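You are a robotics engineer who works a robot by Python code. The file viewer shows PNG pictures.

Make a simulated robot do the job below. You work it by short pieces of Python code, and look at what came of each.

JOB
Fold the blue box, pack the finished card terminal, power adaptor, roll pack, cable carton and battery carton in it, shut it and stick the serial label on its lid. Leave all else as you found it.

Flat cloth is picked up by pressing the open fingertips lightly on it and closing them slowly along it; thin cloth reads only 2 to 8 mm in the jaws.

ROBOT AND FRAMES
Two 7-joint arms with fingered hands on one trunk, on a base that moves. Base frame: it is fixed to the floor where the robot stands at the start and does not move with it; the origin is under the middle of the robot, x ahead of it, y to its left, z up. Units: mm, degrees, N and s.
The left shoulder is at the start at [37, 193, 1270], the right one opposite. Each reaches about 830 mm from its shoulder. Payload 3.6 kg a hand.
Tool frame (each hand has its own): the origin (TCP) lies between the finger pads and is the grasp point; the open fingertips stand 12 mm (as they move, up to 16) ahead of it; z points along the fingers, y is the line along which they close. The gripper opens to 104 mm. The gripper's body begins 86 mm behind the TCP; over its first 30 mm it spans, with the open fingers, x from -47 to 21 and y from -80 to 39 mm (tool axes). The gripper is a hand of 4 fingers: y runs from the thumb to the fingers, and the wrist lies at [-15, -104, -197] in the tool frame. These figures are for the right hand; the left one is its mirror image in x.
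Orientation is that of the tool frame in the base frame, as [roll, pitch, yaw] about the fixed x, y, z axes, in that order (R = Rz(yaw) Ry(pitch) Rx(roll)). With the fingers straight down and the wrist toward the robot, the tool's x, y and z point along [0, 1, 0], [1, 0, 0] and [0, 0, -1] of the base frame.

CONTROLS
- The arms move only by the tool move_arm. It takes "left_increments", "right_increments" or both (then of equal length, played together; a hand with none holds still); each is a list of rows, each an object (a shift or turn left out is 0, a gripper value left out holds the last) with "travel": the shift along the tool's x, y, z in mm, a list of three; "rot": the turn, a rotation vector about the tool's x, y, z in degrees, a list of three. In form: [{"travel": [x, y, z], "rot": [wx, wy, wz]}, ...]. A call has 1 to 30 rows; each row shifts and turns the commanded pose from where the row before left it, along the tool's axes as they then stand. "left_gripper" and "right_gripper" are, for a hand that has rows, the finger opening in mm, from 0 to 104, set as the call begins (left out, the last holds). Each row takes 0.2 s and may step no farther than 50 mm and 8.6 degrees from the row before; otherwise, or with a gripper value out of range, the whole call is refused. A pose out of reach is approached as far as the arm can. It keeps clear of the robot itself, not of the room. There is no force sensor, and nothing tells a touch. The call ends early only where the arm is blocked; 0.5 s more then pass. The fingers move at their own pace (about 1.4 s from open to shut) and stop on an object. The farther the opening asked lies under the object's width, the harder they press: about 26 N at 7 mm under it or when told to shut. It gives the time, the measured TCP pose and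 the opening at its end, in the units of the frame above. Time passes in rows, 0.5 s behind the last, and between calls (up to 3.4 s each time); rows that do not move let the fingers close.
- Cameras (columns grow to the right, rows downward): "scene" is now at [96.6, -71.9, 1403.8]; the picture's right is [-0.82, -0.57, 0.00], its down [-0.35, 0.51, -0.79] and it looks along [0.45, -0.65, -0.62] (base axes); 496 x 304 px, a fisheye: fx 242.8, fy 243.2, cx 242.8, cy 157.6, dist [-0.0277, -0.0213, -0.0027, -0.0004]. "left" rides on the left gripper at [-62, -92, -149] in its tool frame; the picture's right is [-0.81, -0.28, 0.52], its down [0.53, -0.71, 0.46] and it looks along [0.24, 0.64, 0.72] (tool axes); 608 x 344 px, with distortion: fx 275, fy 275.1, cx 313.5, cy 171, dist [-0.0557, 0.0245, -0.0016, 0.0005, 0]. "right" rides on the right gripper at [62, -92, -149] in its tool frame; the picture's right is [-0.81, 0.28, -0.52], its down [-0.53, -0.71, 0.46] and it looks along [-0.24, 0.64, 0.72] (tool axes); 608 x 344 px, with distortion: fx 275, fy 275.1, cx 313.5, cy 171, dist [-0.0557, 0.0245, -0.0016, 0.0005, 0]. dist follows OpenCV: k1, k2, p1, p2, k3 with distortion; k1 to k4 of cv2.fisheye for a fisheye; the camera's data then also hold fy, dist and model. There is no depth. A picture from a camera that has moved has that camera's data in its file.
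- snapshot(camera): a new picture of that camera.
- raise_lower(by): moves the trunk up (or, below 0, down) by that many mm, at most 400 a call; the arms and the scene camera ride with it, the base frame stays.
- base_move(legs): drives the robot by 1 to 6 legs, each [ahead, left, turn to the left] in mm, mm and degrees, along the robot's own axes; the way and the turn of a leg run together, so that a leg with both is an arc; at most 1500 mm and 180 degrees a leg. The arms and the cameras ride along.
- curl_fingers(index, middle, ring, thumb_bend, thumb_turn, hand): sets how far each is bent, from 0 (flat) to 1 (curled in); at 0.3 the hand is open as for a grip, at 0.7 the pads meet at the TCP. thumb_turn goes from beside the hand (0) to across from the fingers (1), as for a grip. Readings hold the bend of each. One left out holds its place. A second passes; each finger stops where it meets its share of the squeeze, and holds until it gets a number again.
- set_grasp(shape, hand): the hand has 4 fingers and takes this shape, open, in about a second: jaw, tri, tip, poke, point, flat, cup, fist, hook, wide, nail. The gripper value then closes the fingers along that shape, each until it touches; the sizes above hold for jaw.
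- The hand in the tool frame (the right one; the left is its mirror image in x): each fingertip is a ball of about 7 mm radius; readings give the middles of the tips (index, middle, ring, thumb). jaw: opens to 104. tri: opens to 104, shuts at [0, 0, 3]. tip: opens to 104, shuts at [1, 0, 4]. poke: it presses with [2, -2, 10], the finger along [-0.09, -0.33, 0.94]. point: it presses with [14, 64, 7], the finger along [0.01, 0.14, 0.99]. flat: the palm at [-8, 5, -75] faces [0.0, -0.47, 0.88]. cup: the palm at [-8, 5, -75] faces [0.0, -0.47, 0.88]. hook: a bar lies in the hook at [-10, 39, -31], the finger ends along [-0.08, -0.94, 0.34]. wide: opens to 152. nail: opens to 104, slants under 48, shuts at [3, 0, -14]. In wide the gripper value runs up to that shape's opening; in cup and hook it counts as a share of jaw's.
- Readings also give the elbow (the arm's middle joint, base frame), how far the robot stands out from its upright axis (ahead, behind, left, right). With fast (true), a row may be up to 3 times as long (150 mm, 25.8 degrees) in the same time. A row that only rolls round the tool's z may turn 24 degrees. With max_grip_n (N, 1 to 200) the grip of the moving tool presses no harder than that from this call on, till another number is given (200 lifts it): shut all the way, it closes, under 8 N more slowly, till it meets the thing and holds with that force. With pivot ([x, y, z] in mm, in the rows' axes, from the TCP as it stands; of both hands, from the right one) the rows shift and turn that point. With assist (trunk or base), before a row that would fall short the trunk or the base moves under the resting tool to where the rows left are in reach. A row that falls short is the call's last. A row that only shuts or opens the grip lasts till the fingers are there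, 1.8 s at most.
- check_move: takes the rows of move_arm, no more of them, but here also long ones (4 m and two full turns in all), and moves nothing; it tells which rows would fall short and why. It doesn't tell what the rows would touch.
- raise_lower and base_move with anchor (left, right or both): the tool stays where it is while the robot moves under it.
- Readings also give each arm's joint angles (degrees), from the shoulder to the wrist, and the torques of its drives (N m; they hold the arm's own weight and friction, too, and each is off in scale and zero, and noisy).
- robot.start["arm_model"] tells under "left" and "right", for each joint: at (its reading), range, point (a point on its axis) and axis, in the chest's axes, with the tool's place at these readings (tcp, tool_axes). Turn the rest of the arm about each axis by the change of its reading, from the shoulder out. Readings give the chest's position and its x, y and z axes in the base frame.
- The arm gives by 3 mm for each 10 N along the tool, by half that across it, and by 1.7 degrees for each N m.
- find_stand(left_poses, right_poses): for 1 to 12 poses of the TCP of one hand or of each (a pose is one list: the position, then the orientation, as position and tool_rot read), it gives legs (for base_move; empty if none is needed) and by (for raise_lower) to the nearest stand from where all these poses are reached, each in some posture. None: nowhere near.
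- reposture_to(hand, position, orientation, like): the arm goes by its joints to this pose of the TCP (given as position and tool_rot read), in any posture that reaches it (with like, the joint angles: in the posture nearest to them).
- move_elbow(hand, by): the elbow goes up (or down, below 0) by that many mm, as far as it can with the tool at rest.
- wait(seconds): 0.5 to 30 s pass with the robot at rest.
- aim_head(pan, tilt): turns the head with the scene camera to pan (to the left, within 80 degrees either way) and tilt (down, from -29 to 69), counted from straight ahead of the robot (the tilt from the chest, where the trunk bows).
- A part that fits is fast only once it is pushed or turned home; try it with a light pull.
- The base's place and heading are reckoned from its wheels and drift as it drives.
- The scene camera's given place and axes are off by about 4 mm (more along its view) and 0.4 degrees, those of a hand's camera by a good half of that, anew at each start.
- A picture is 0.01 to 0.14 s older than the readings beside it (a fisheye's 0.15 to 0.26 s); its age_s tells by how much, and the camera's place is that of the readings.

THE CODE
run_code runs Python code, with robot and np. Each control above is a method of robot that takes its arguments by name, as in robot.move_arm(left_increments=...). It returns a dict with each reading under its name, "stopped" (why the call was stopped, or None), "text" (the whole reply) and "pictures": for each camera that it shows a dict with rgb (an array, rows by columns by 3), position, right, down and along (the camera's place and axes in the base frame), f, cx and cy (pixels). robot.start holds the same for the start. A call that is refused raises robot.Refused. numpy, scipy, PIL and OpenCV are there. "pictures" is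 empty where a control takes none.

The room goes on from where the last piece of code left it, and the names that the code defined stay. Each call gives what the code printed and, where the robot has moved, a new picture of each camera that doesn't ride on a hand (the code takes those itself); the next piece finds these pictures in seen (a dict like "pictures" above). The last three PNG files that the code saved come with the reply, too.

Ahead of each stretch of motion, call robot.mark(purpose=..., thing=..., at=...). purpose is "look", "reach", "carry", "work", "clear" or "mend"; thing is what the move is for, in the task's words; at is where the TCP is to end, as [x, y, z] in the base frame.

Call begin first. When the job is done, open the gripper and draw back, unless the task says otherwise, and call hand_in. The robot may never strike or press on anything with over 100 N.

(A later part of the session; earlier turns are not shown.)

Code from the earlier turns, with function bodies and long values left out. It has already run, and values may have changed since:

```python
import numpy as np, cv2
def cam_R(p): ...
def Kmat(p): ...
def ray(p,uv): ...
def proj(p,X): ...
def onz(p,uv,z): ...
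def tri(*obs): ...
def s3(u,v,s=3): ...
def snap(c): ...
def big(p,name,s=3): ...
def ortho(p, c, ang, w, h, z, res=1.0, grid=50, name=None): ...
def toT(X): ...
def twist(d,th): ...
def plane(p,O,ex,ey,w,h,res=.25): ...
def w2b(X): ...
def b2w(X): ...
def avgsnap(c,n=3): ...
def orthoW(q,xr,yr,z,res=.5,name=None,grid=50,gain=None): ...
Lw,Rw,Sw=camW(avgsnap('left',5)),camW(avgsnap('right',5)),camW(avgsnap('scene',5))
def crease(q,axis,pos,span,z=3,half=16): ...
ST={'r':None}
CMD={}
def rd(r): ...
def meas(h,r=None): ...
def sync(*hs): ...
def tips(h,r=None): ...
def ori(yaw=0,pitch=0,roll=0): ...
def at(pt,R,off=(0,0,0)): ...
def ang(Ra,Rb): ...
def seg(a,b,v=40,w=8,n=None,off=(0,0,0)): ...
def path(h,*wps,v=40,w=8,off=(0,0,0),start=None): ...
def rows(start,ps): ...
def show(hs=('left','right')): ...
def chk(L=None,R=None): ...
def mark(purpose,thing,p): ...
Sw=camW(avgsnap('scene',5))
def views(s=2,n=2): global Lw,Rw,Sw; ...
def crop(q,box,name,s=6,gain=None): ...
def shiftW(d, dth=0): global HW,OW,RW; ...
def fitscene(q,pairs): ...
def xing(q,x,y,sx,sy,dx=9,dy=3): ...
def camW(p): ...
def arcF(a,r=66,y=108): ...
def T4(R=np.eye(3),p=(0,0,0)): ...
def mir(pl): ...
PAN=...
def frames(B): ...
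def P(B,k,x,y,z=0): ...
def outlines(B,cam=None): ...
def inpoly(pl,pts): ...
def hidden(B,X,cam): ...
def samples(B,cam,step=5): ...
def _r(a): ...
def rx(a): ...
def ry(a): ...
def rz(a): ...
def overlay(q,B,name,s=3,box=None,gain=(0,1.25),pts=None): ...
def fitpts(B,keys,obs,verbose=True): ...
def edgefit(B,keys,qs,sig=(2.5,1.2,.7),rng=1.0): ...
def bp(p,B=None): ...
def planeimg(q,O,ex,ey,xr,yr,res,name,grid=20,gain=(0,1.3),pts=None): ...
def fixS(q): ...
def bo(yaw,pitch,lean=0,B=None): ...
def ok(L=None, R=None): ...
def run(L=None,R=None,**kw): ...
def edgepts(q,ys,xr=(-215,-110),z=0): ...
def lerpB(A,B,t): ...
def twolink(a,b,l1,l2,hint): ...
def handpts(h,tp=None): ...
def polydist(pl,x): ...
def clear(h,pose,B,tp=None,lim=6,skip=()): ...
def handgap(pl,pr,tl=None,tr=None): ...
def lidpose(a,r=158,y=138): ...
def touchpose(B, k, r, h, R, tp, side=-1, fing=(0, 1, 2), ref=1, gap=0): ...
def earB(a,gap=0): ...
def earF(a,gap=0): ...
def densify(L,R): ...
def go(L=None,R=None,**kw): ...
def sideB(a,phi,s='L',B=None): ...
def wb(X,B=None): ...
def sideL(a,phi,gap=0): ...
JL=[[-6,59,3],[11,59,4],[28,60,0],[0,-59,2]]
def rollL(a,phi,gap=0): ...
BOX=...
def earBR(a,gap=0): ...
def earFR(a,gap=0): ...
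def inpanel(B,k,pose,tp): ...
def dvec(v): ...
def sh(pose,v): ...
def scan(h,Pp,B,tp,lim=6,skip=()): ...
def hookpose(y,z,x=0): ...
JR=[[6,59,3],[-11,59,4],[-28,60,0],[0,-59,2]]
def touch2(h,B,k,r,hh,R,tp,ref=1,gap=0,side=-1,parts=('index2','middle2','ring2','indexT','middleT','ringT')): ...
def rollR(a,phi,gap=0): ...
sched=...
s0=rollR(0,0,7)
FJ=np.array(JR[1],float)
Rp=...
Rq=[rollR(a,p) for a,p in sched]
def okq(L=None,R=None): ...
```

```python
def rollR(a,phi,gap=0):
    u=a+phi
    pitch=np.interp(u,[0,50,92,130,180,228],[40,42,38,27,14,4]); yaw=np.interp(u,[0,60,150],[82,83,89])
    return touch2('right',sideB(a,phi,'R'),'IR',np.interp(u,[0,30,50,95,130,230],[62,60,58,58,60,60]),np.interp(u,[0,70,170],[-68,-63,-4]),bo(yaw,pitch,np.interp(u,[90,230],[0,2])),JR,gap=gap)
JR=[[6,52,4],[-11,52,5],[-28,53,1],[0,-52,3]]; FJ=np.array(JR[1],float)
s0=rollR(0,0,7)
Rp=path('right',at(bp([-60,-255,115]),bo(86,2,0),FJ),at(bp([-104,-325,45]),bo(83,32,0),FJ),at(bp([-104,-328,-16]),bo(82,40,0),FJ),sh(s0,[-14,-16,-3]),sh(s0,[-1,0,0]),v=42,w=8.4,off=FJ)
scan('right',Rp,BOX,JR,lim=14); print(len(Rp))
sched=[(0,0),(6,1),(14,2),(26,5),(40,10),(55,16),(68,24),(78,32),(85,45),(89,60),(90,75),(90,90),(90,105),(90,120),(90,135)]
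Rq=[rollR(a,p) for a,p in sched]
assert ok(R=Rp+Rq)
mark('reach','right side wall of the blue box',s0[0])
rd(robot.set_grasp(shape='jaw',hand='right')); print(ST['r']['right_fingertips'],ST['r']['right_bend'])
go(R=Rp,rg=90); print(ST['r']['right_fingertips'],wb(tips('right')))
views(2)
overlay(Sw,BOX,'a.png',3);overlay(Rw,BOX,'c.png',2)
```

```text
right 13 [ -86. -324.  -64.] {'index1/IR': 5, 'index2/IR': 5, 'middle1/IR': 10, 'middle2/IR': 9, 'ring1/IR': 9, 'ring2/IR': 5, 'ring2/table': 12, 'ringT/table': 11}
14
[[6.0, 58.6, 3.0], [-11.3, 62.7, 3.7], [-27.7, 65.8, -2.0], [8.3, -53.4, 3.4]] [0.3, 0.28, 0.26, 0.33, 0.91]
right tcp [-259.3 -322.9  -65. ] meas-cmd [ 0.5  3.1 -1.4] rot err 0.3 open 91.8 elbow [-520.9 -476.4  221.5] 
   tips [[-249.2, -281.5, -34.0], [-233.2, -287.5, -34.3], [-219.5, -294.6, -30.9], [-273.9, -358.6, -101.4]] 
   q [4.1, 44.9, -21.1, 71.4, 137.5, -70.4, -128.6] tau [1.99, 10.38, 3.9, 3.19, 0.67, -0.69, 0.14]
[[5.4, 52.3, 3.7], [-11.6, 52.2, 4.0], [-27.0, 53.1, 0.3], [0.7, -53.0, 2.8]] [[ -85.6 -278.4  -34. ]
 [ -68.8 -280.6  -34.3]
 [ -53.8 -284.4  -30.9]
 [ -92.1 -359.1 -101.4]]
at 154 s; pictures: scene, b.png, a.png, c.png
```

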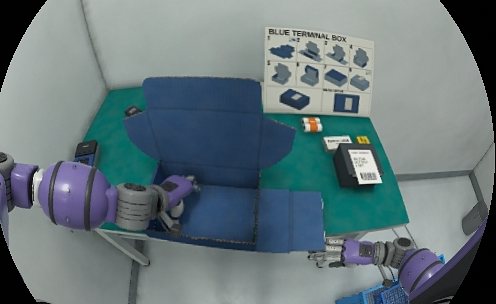

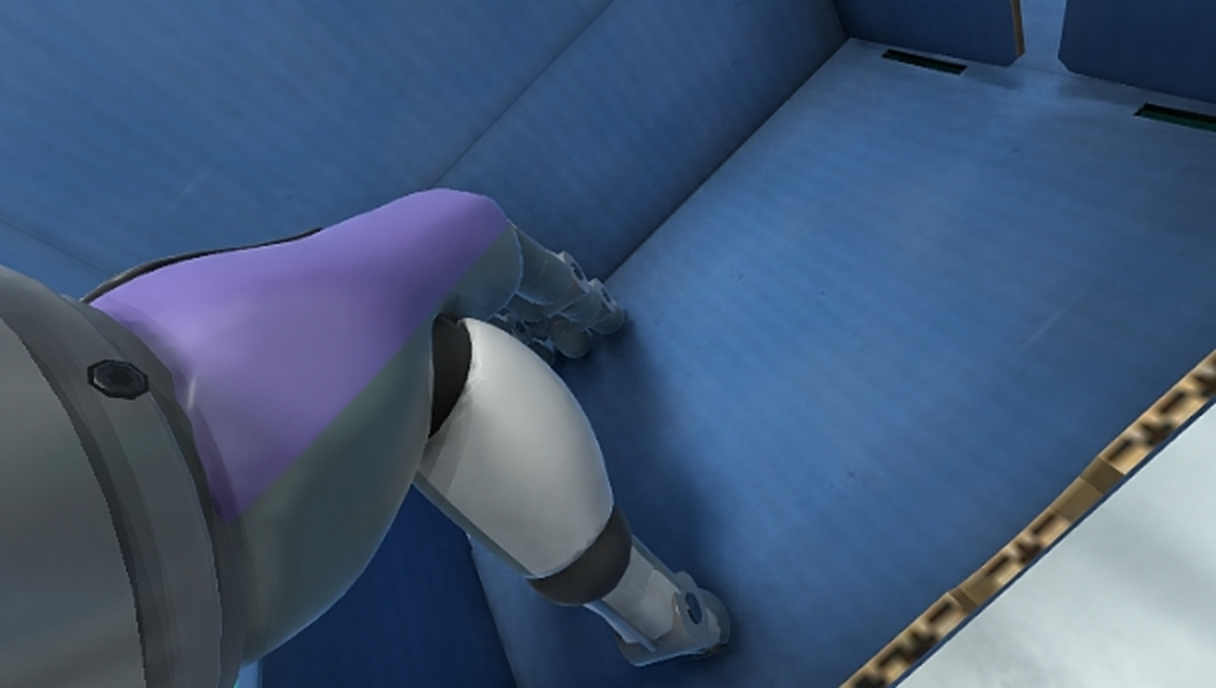

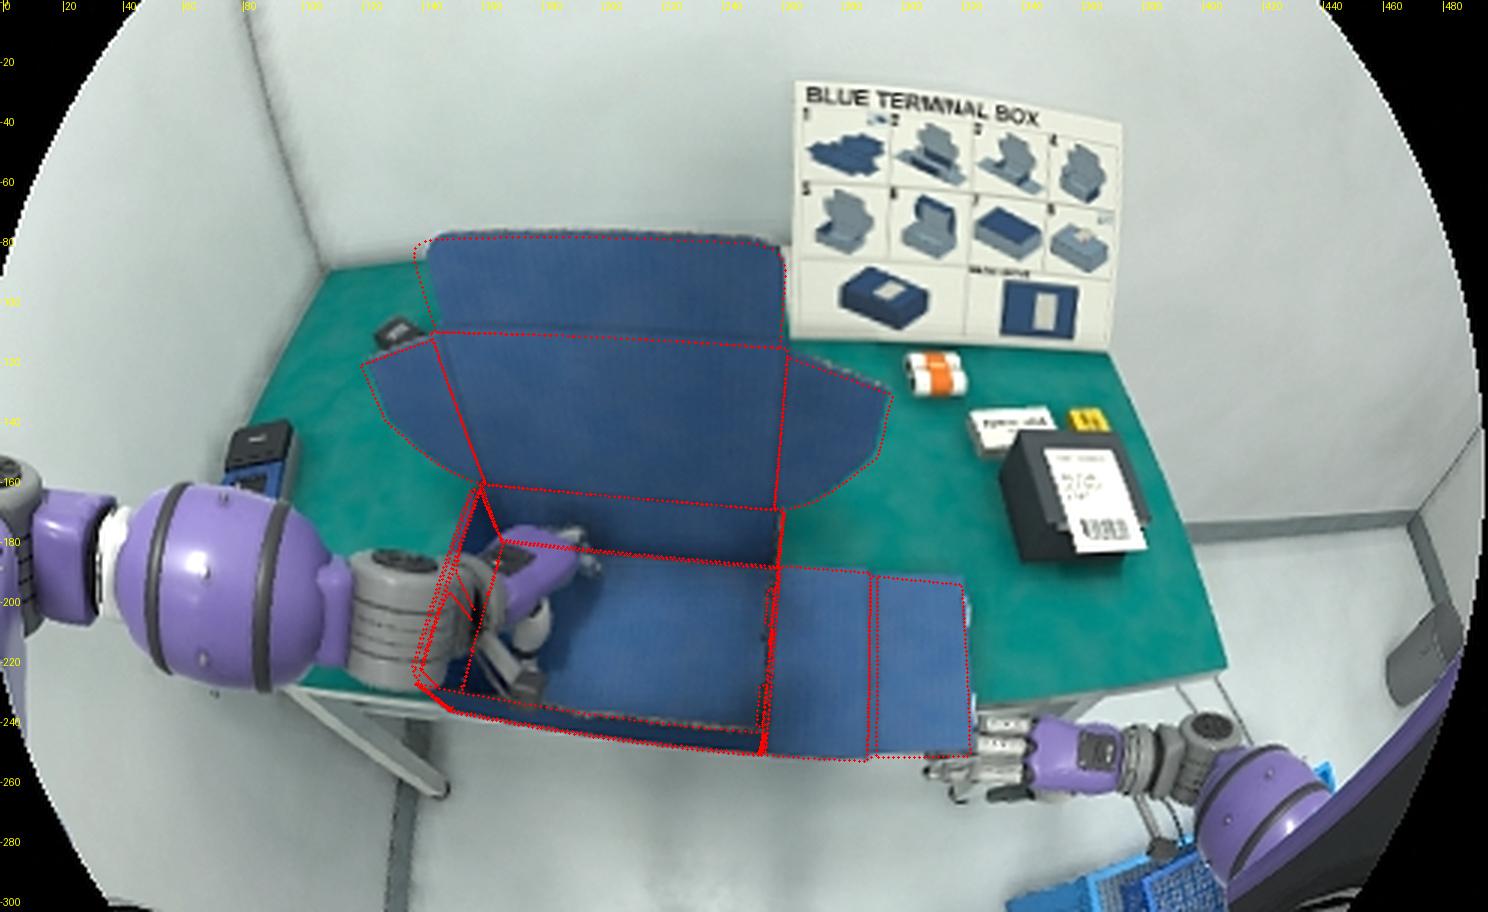

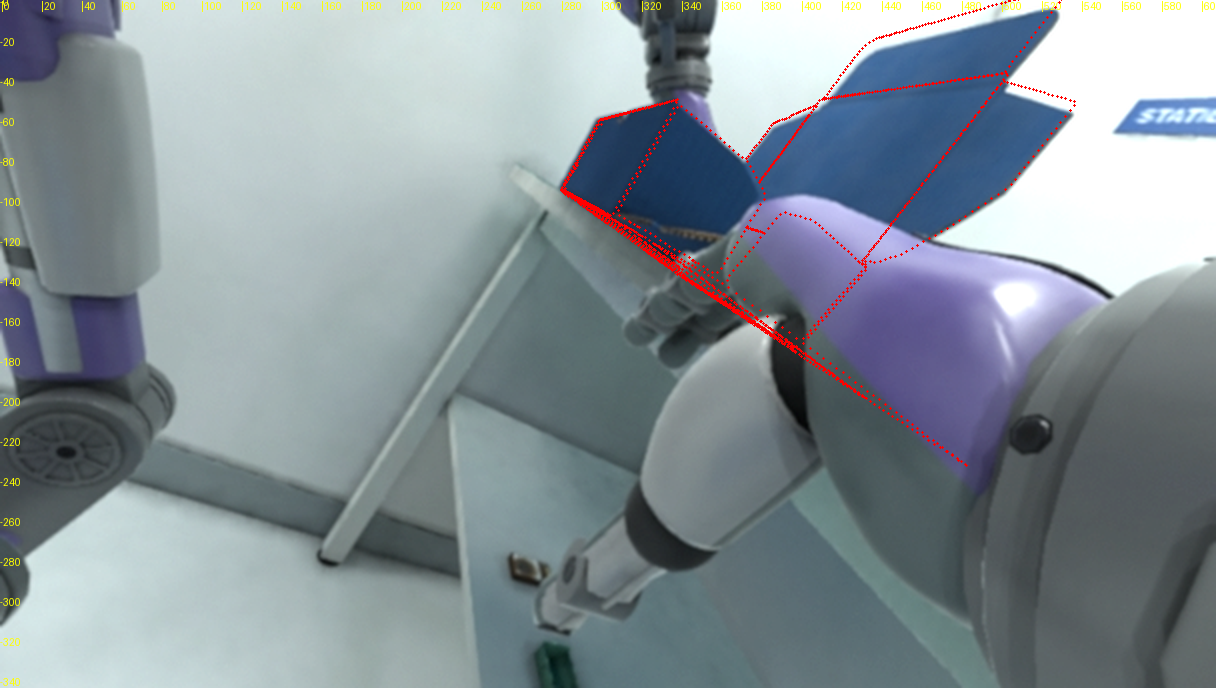

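```python
mark('work','right side wall of the blue box',Rq[8][0])
go(R=Rq[1:9])
views(2)
def fitside(B,keys,qs):
    return edgefit(B,keys,qs,sig=(4,2.5,1.2,.7))
B2=fitside(sideB(85,45,'R'),['x','y','th','OR','SR','IR'],[Sw,Lw,Rw])
overlay(Sw,B2,'a.png',3);overlay(Lw,B2,'b.png',2);overlay(Rw,B2,'c.png',2)
print(inpanel(B2,'IR',meas('right'),ST['r']['right_fingertips']))
```

```text
right tcp [-177.8 -168.5  121.5] meas-cmd [-1.2  2.   0.6] rot err 0.5 open 90.9 elbow [-433.  -533.1  281.3] 
   tips [[-171.7, -120.6, 142.0], [-154.1, -125.1, 142.1], [-139.5, -130.0, 145.9], [-190.4, -212.6, 94.6]] 
   q [33.5, 58.4, -45.9, 123.1, 100.2, -37.2, -57.6] tau [5.96, 6.22, 5.56, 3.44, 0.33, 0.51, 0.13]
{'x': -98.1, 'y': -26.2, 'th': -14.6, 'OR': 91.6, 'SR': 18.4, 'IR': 15.0}
[[54.0, -47.0, -15.0], [54.0, -29.0, -15.0], [57.0, -14.0, -18.0], [-39.0, -42.0, -65.0]]
at 160 s; pictures: scene, a.png, b.png, c.png
```

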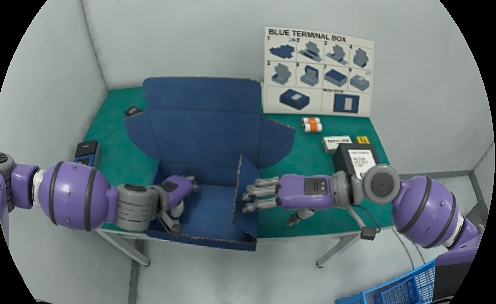

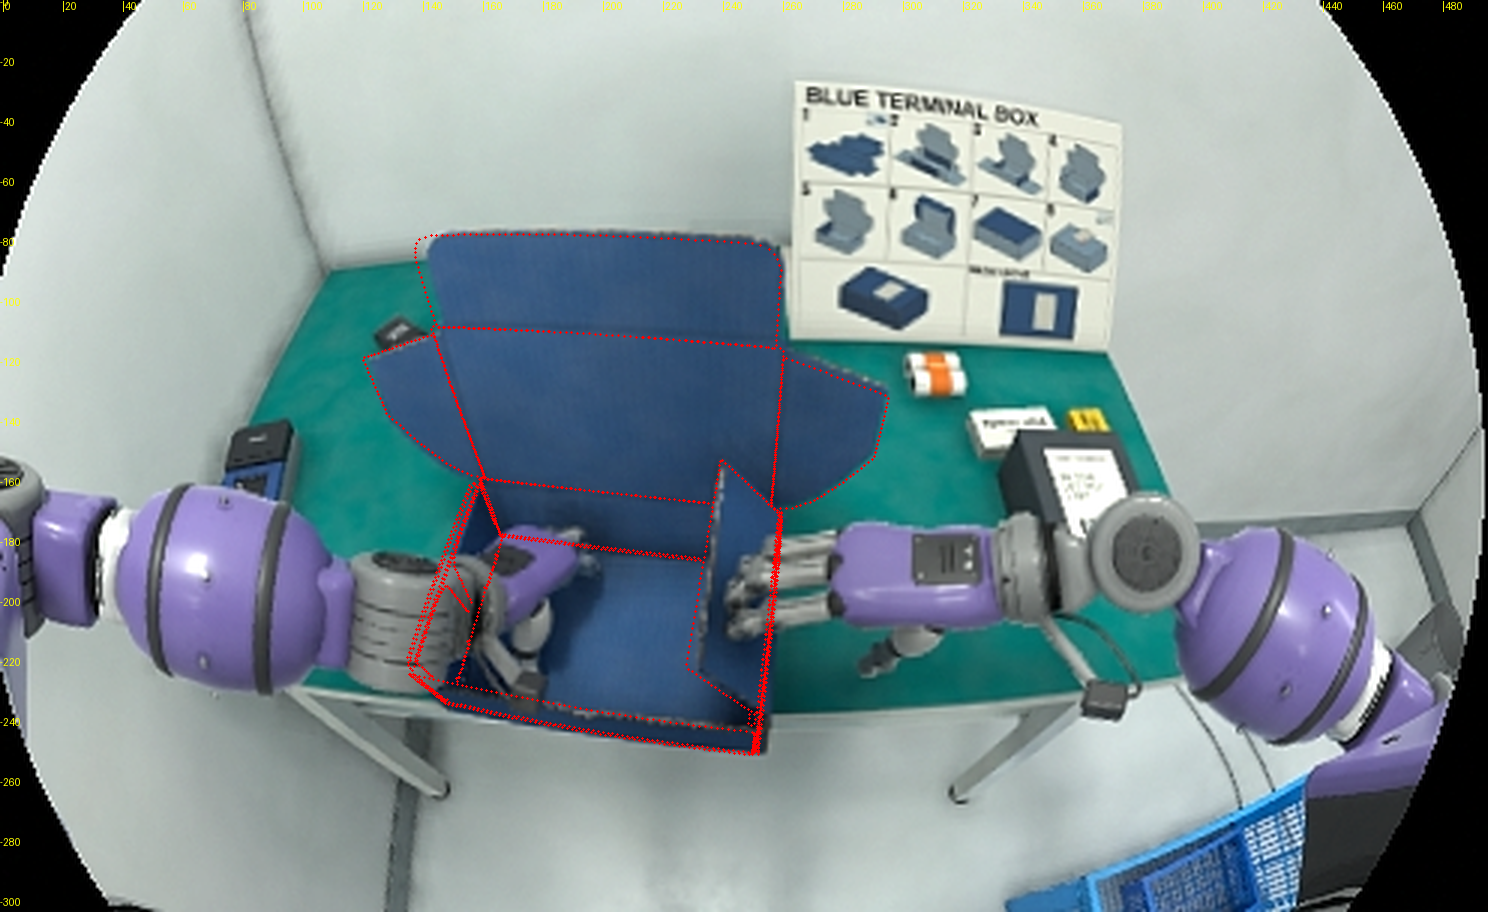

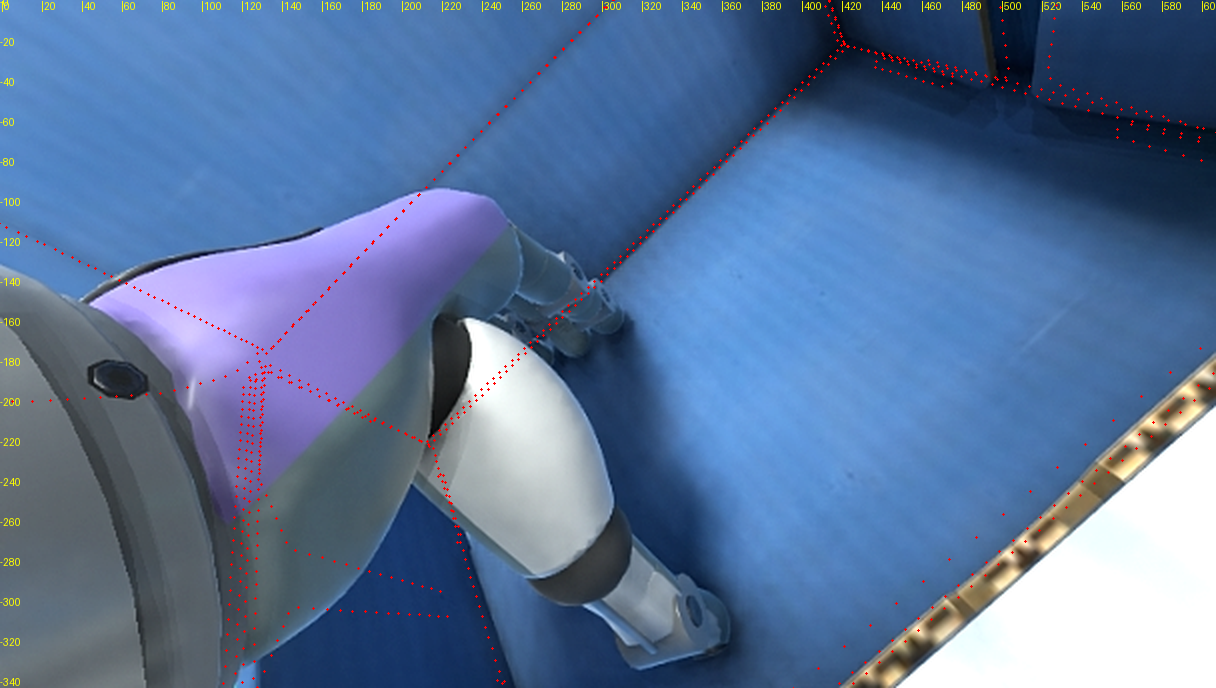

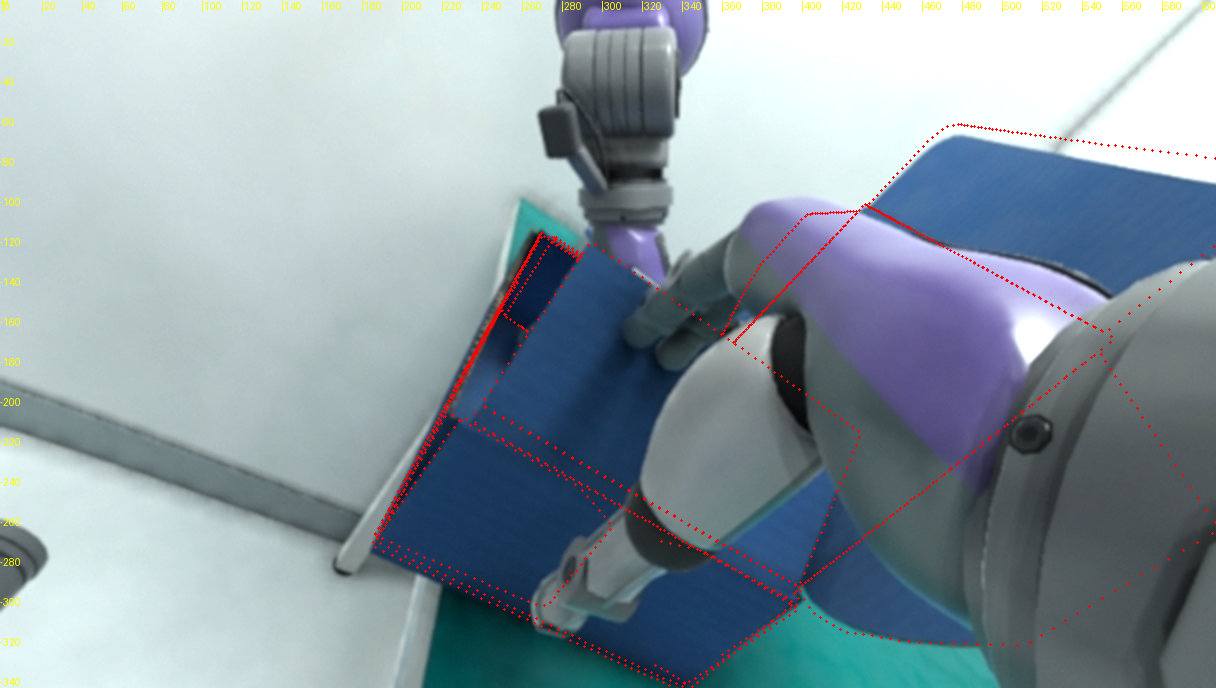

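```python
B2=edgefit(dict(sideB(90,38,'R'),BR=97,FR=97),['OR','SR','IR','BR','FR'],[Sw,Lw,Rw],sig=(2.5,1.2,.7))
overlay(Lw,B2,'b.png',6,box=(400,0,608,90),gain=(10,1.8))
crop(Lw,(400,0,608,90),'c.png',6,(10,1.8))
overlay(Sw,B2,'a.png',8,box=(200,140,300,260),gain=(0,1.8))
print(inpanel(B2,'IR',meas('right'),ST['r']['right_fingertips']))
print(wb(onz(Lw,[(493,40),(518,46)],13)))
```

```text
{'OR': 93.7, 'SR': 10.9, 'IR': 20.9, 'BR': 99.3, 'FR': 98.3}
[[56.0, -47.0, -13.0], [56.0, -29.0, -13.0], [58.0, -14.0, -17.0], [-37.0, -44.0, -62.0]]
[[  10.1 -118.    13. ]
 [  -6.5 -117.9   13. ]]
at 160 s; pictures: b.png, c.png, a.png
```

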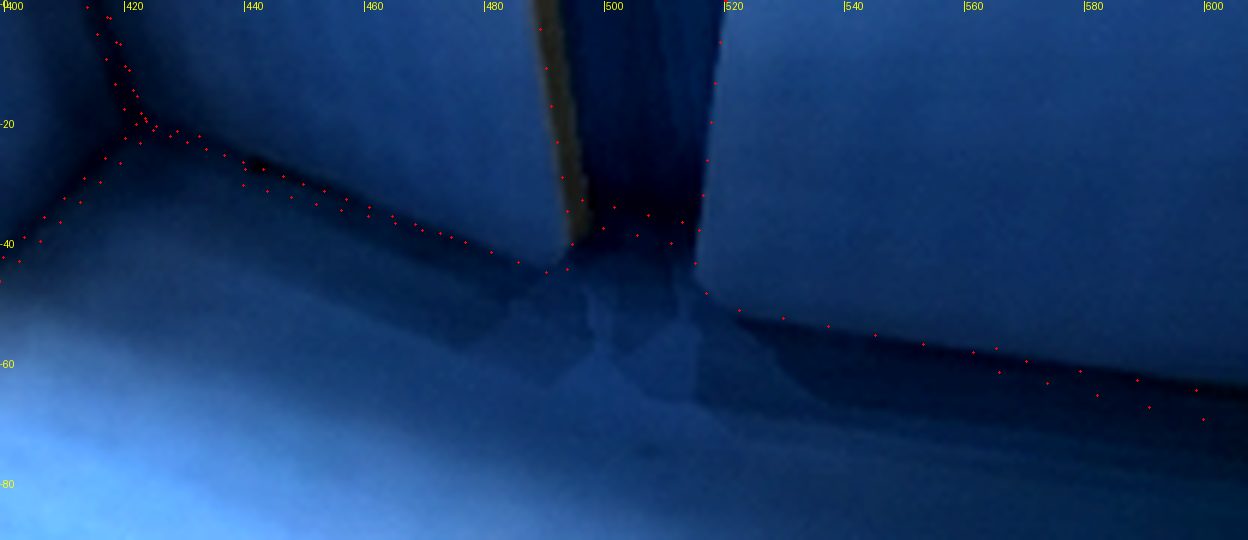

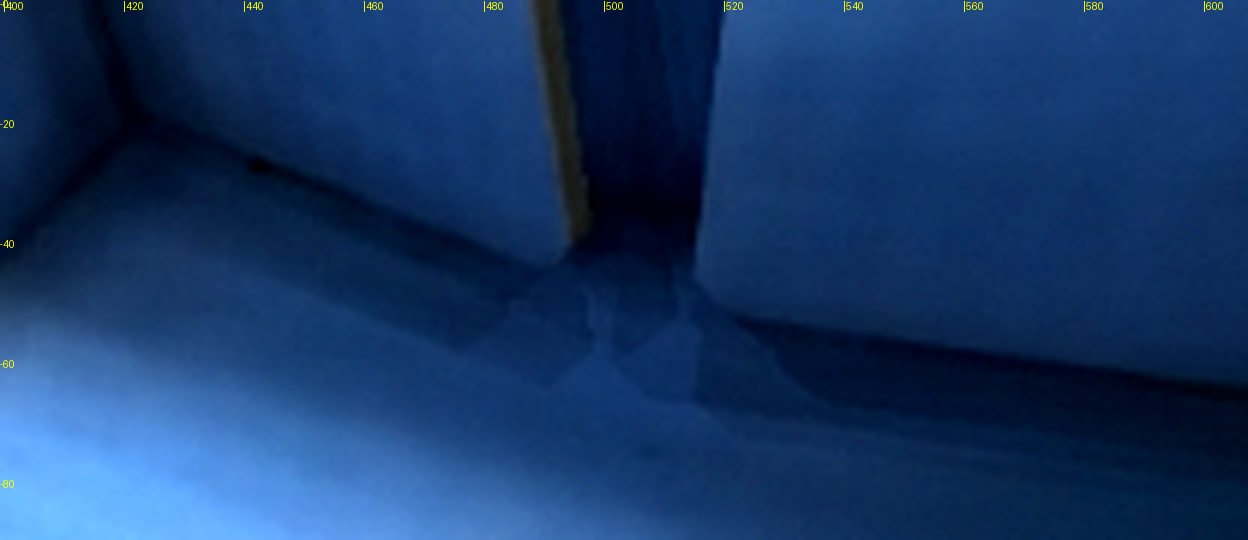

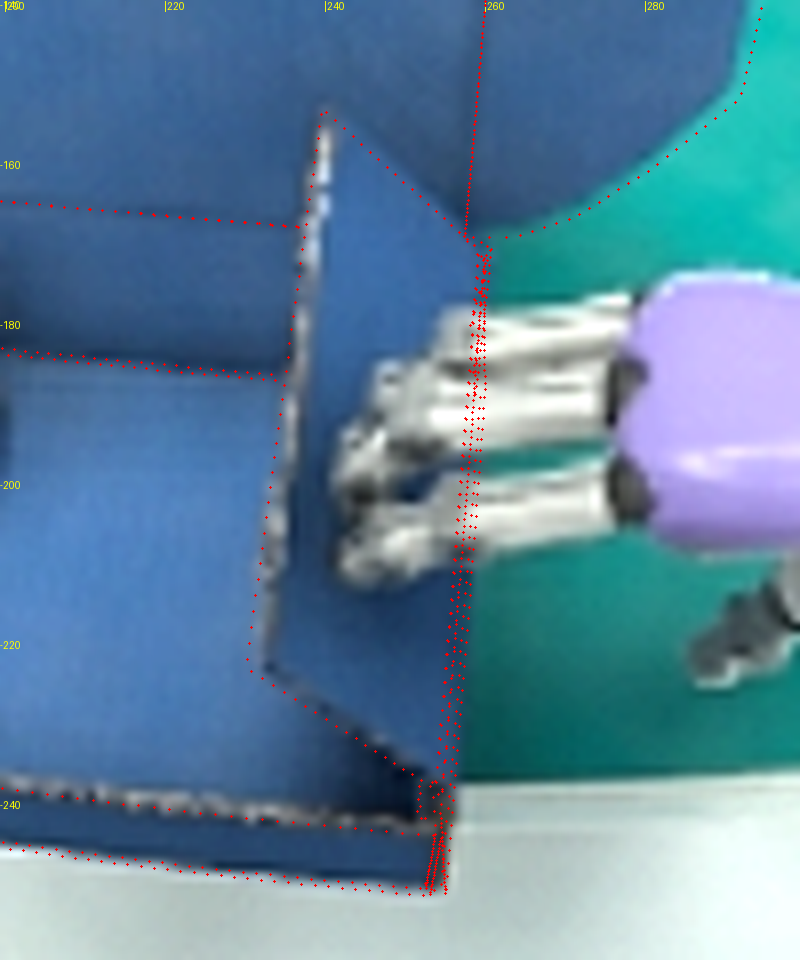

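```python
Rq=[rollR(a,p) for a,p in [(86,62),(87,78),(87,93),(88,108),(89,122),(90,135)]]
mark('work','right side wall of the blue box',Rq[-1][0])
run(R=Rq)
views(2)
B2=edgefit(dict(sideB(88,135,'R')),['OR','SR','IR'],[Sw,Lw,Rw],sig=(4,2.5,1.2,.7))
overlay(Sw,B2,'a.png',3);overlay(Lw,B2,'b.png',2);overlay(Rw,B2,'c.png',2)
print(inpanel(B2,'IR',meas('right'),ST['r']['right_fingertips']),wb(meas('right')[0]))
```

```text
right tcp [-148.  -151.1   50.3] meas-cmd [-0.6  1.9  1.1] rot err 0.8 open 92.0 elbow [-366.4 -483.9  245.6] 
   tips [[-141.1, -97.8, 51.2], [-123.7, -102.1, 51.2], [-109.3, -106.2, 55.9], [-161.0, -202.0, 42.6]] 
   q [46.8, 44.0, -59.3, 115.4, 66.1, -53.3, -31.3] tau [7.95, 5.1, 4.69, 3.34, -0.11, 0.3, 0.14]
{'OR': 89.9, 'SR': 82.3, 'IR': 47.5}
[[60.0, -22.0, -8.0], [60.0, -4.0, -8.0], [56.0, 10.0, -11.0], [-16.0, -18.0, 66.0]] [ -17.  -128.4   50.3]
at 166 s; pictures: scene, a.png, b.png, c.png
```

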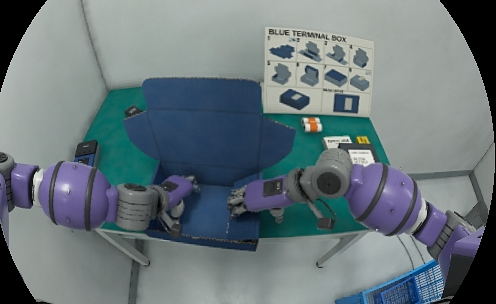

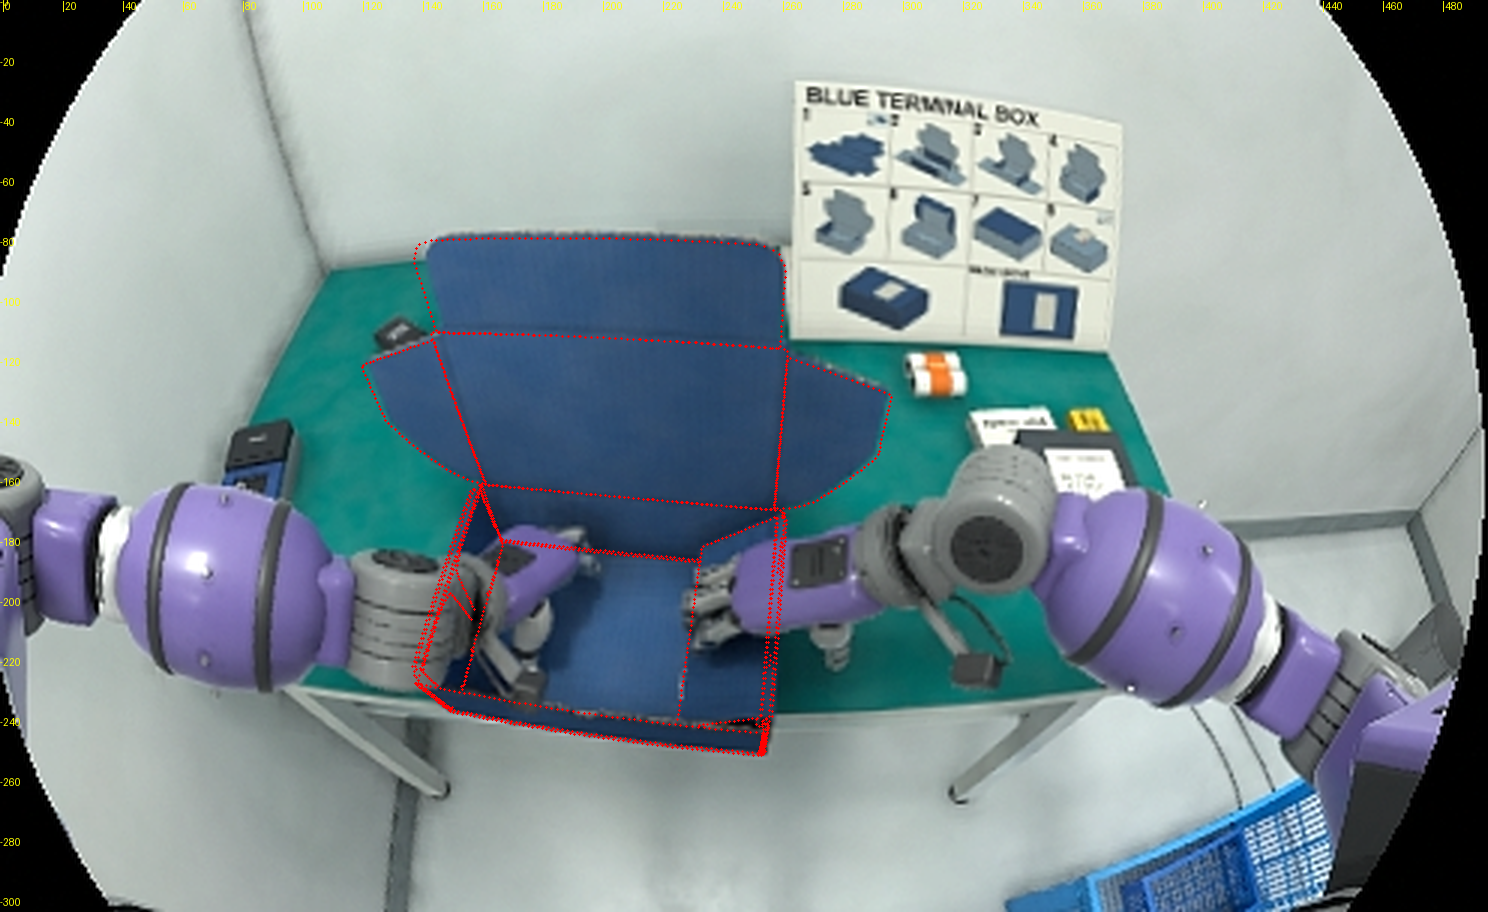

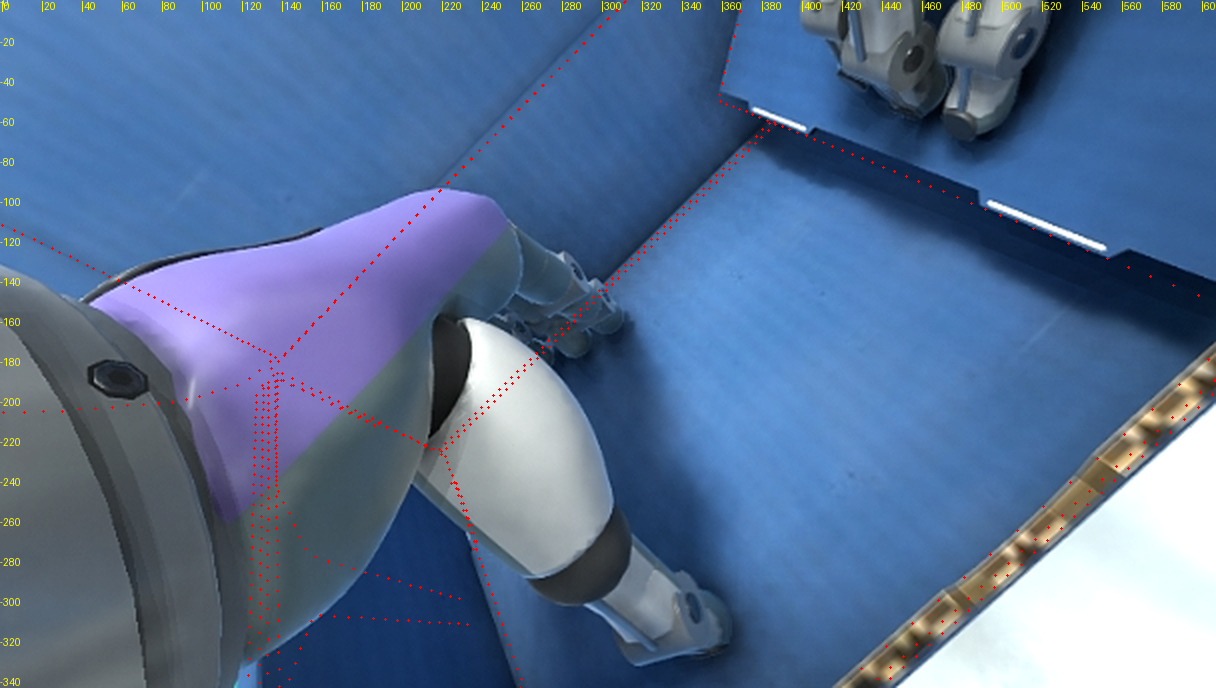

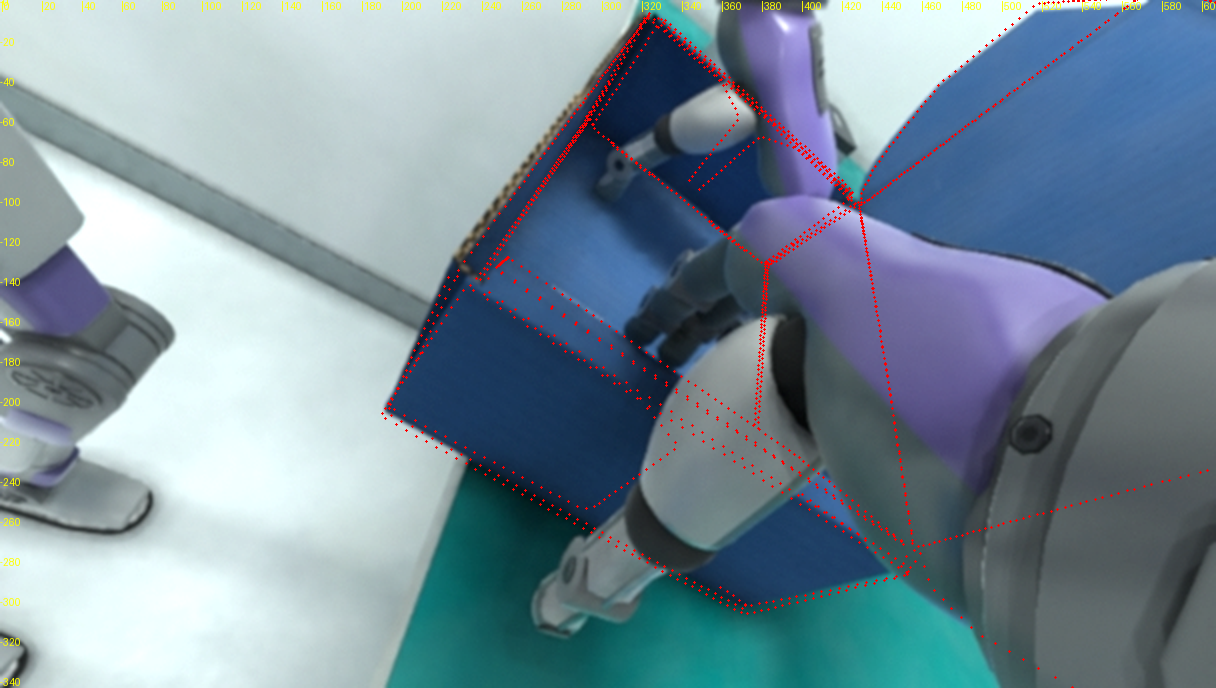

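```python
pin=(bp([-14,-130.5,30]),bo(89.5,1,2))
Rq=seg(CMD['right'],pin,n=8)+[pin]*8
mark('work','right side wall of the blue box',pin[0])
go(R=Rq,rg=0)
print(ST['r']['right_fingertips'],wb(tips('right')))
views(2)
B2=edgefit(dict(sideB(89,178,'R')),['x','y','th','OR','IR'],[Sw,Lw,Rw])
overlay(Lw,B2,'a.png',5,box=(380,0,608,110),gain=(0,1.5))
```

```text
right tcp [-145.5 -151.7   29.2] meas-cmd [ 0.1  2.2 -0.8] rot err 0.3 open 56.2 elbow [-359.4 -474.5  240.4] 
   tips [[-140.5, -108.3, 26.3], [-124.2, -112.7, 26.9], [-109.6, -116.9, 31.2], [-150.9, -172.8, 26.1]] 
   q [47.3, 41.5, -61.2, 112.8, 62.0, -55.6, -29.8] tau [8.81, 3.82, 4.96, 3.93, -0.04, 0.29, 0.06]
[[5.5, 43.3, 3.6], [-11.4, 42.9, 3.6], [-26.7, 42.3, -0.1], [0.3, -21.8, 2.6]] [[ -19.4  -85.    26.3]
 [  -2.5  -85.5   26.9]
 [  12.6  -86.3   31.2]
 [ -14.8 -150.1   26.1]]
{'x': -101.0, 'y': -28.5, 'th': -13.1, 'OR': 87.7, 'IR': 96.4}
at 174 s; pictures: scene, b.png, c.png, a.png
```

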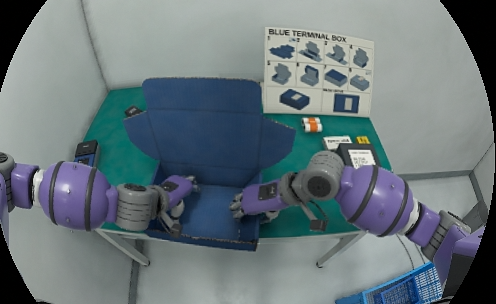

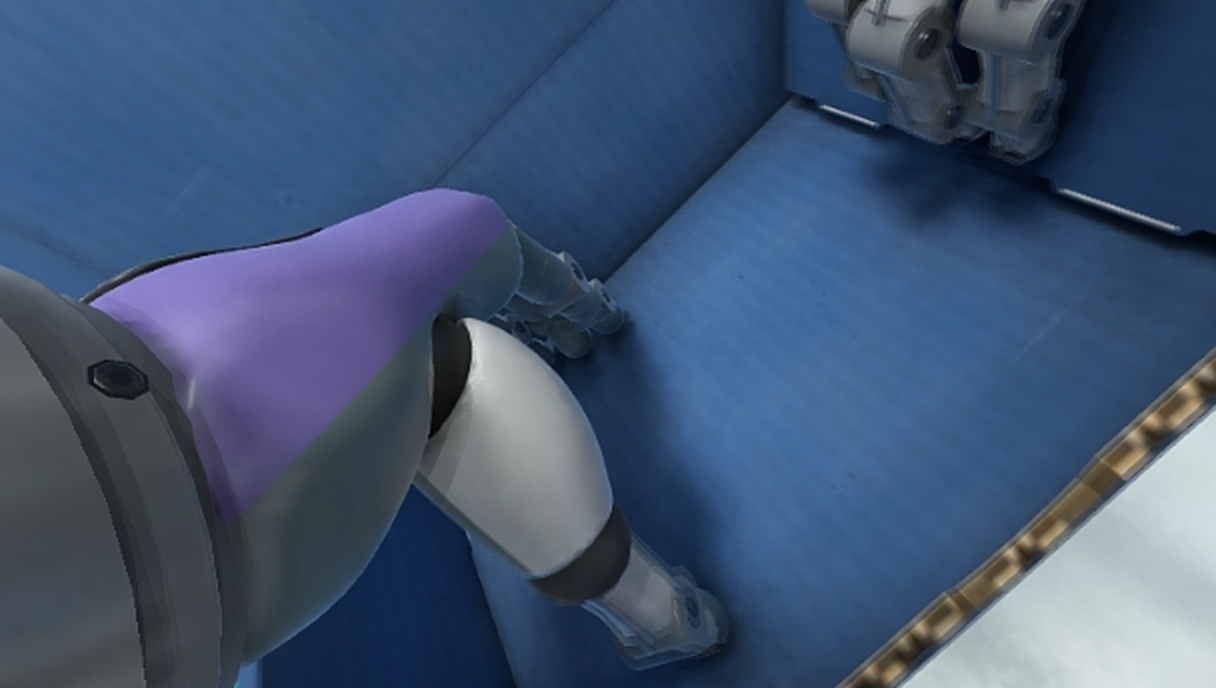

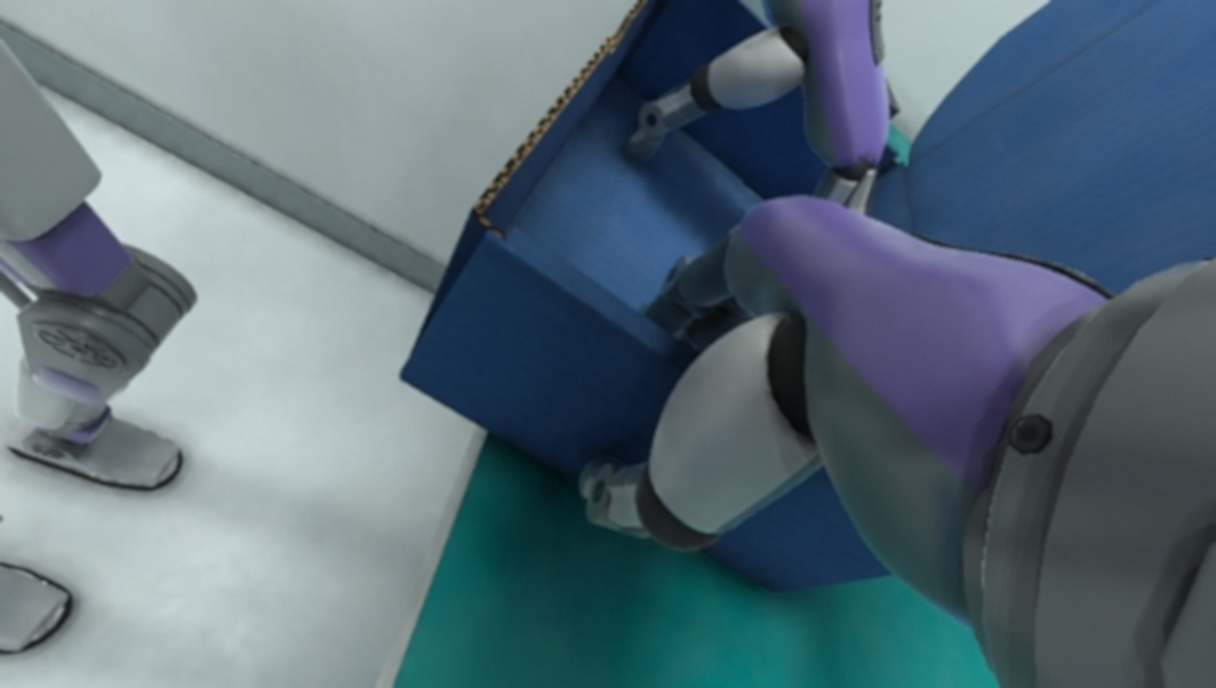

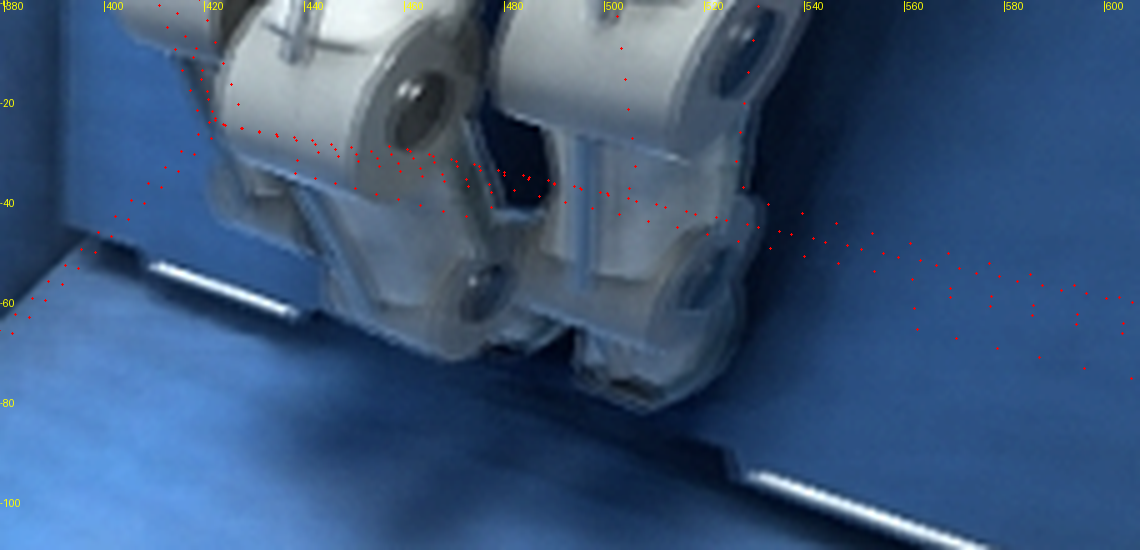

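```python
go(R=[pin]*6,rg=0)
print(ST['r']['right_fingertips'],wb(tips('right')))
views(2)
crop(Lw,(380,0,608,110),'a.png',5,gain=(0,1.5))
```

```text
right tcp [-147.1 -156.5   28.6] meas-cmd [-1.5 -2.6 -1.4] rot err 0.2 open 25.7 elbow [-358.1 -474.5  242.1] 
   tips [[-146.7, -131.7, 26.2], [-130.4, -134.7, 25.7], [-114.8, -139.8, 29.7], [-148.4, -163.5, 28.0]] 
   q [47.3, 41.8, -61.2, 112.8, 62.2, -55.8, -30.1] tau [9.14, -0.65, 5.2, 5.42, 0.62, 2.03, 0.22]
[[5.5, 24.2, 2.6], [-11.0, 25.0, 3.7], [-27.5, 23.8, 0.3], [-0.3, -7.1, 0.5]] [[ -20.1 -109.1   26.2]
 [  -3.5 -108.4   25.7]
 [  12.8 -109.8   29.7]
 [ -14.5 -140.5   28. ]]
at 181 s; pictures: scene, b.png, c.png, a.png
```

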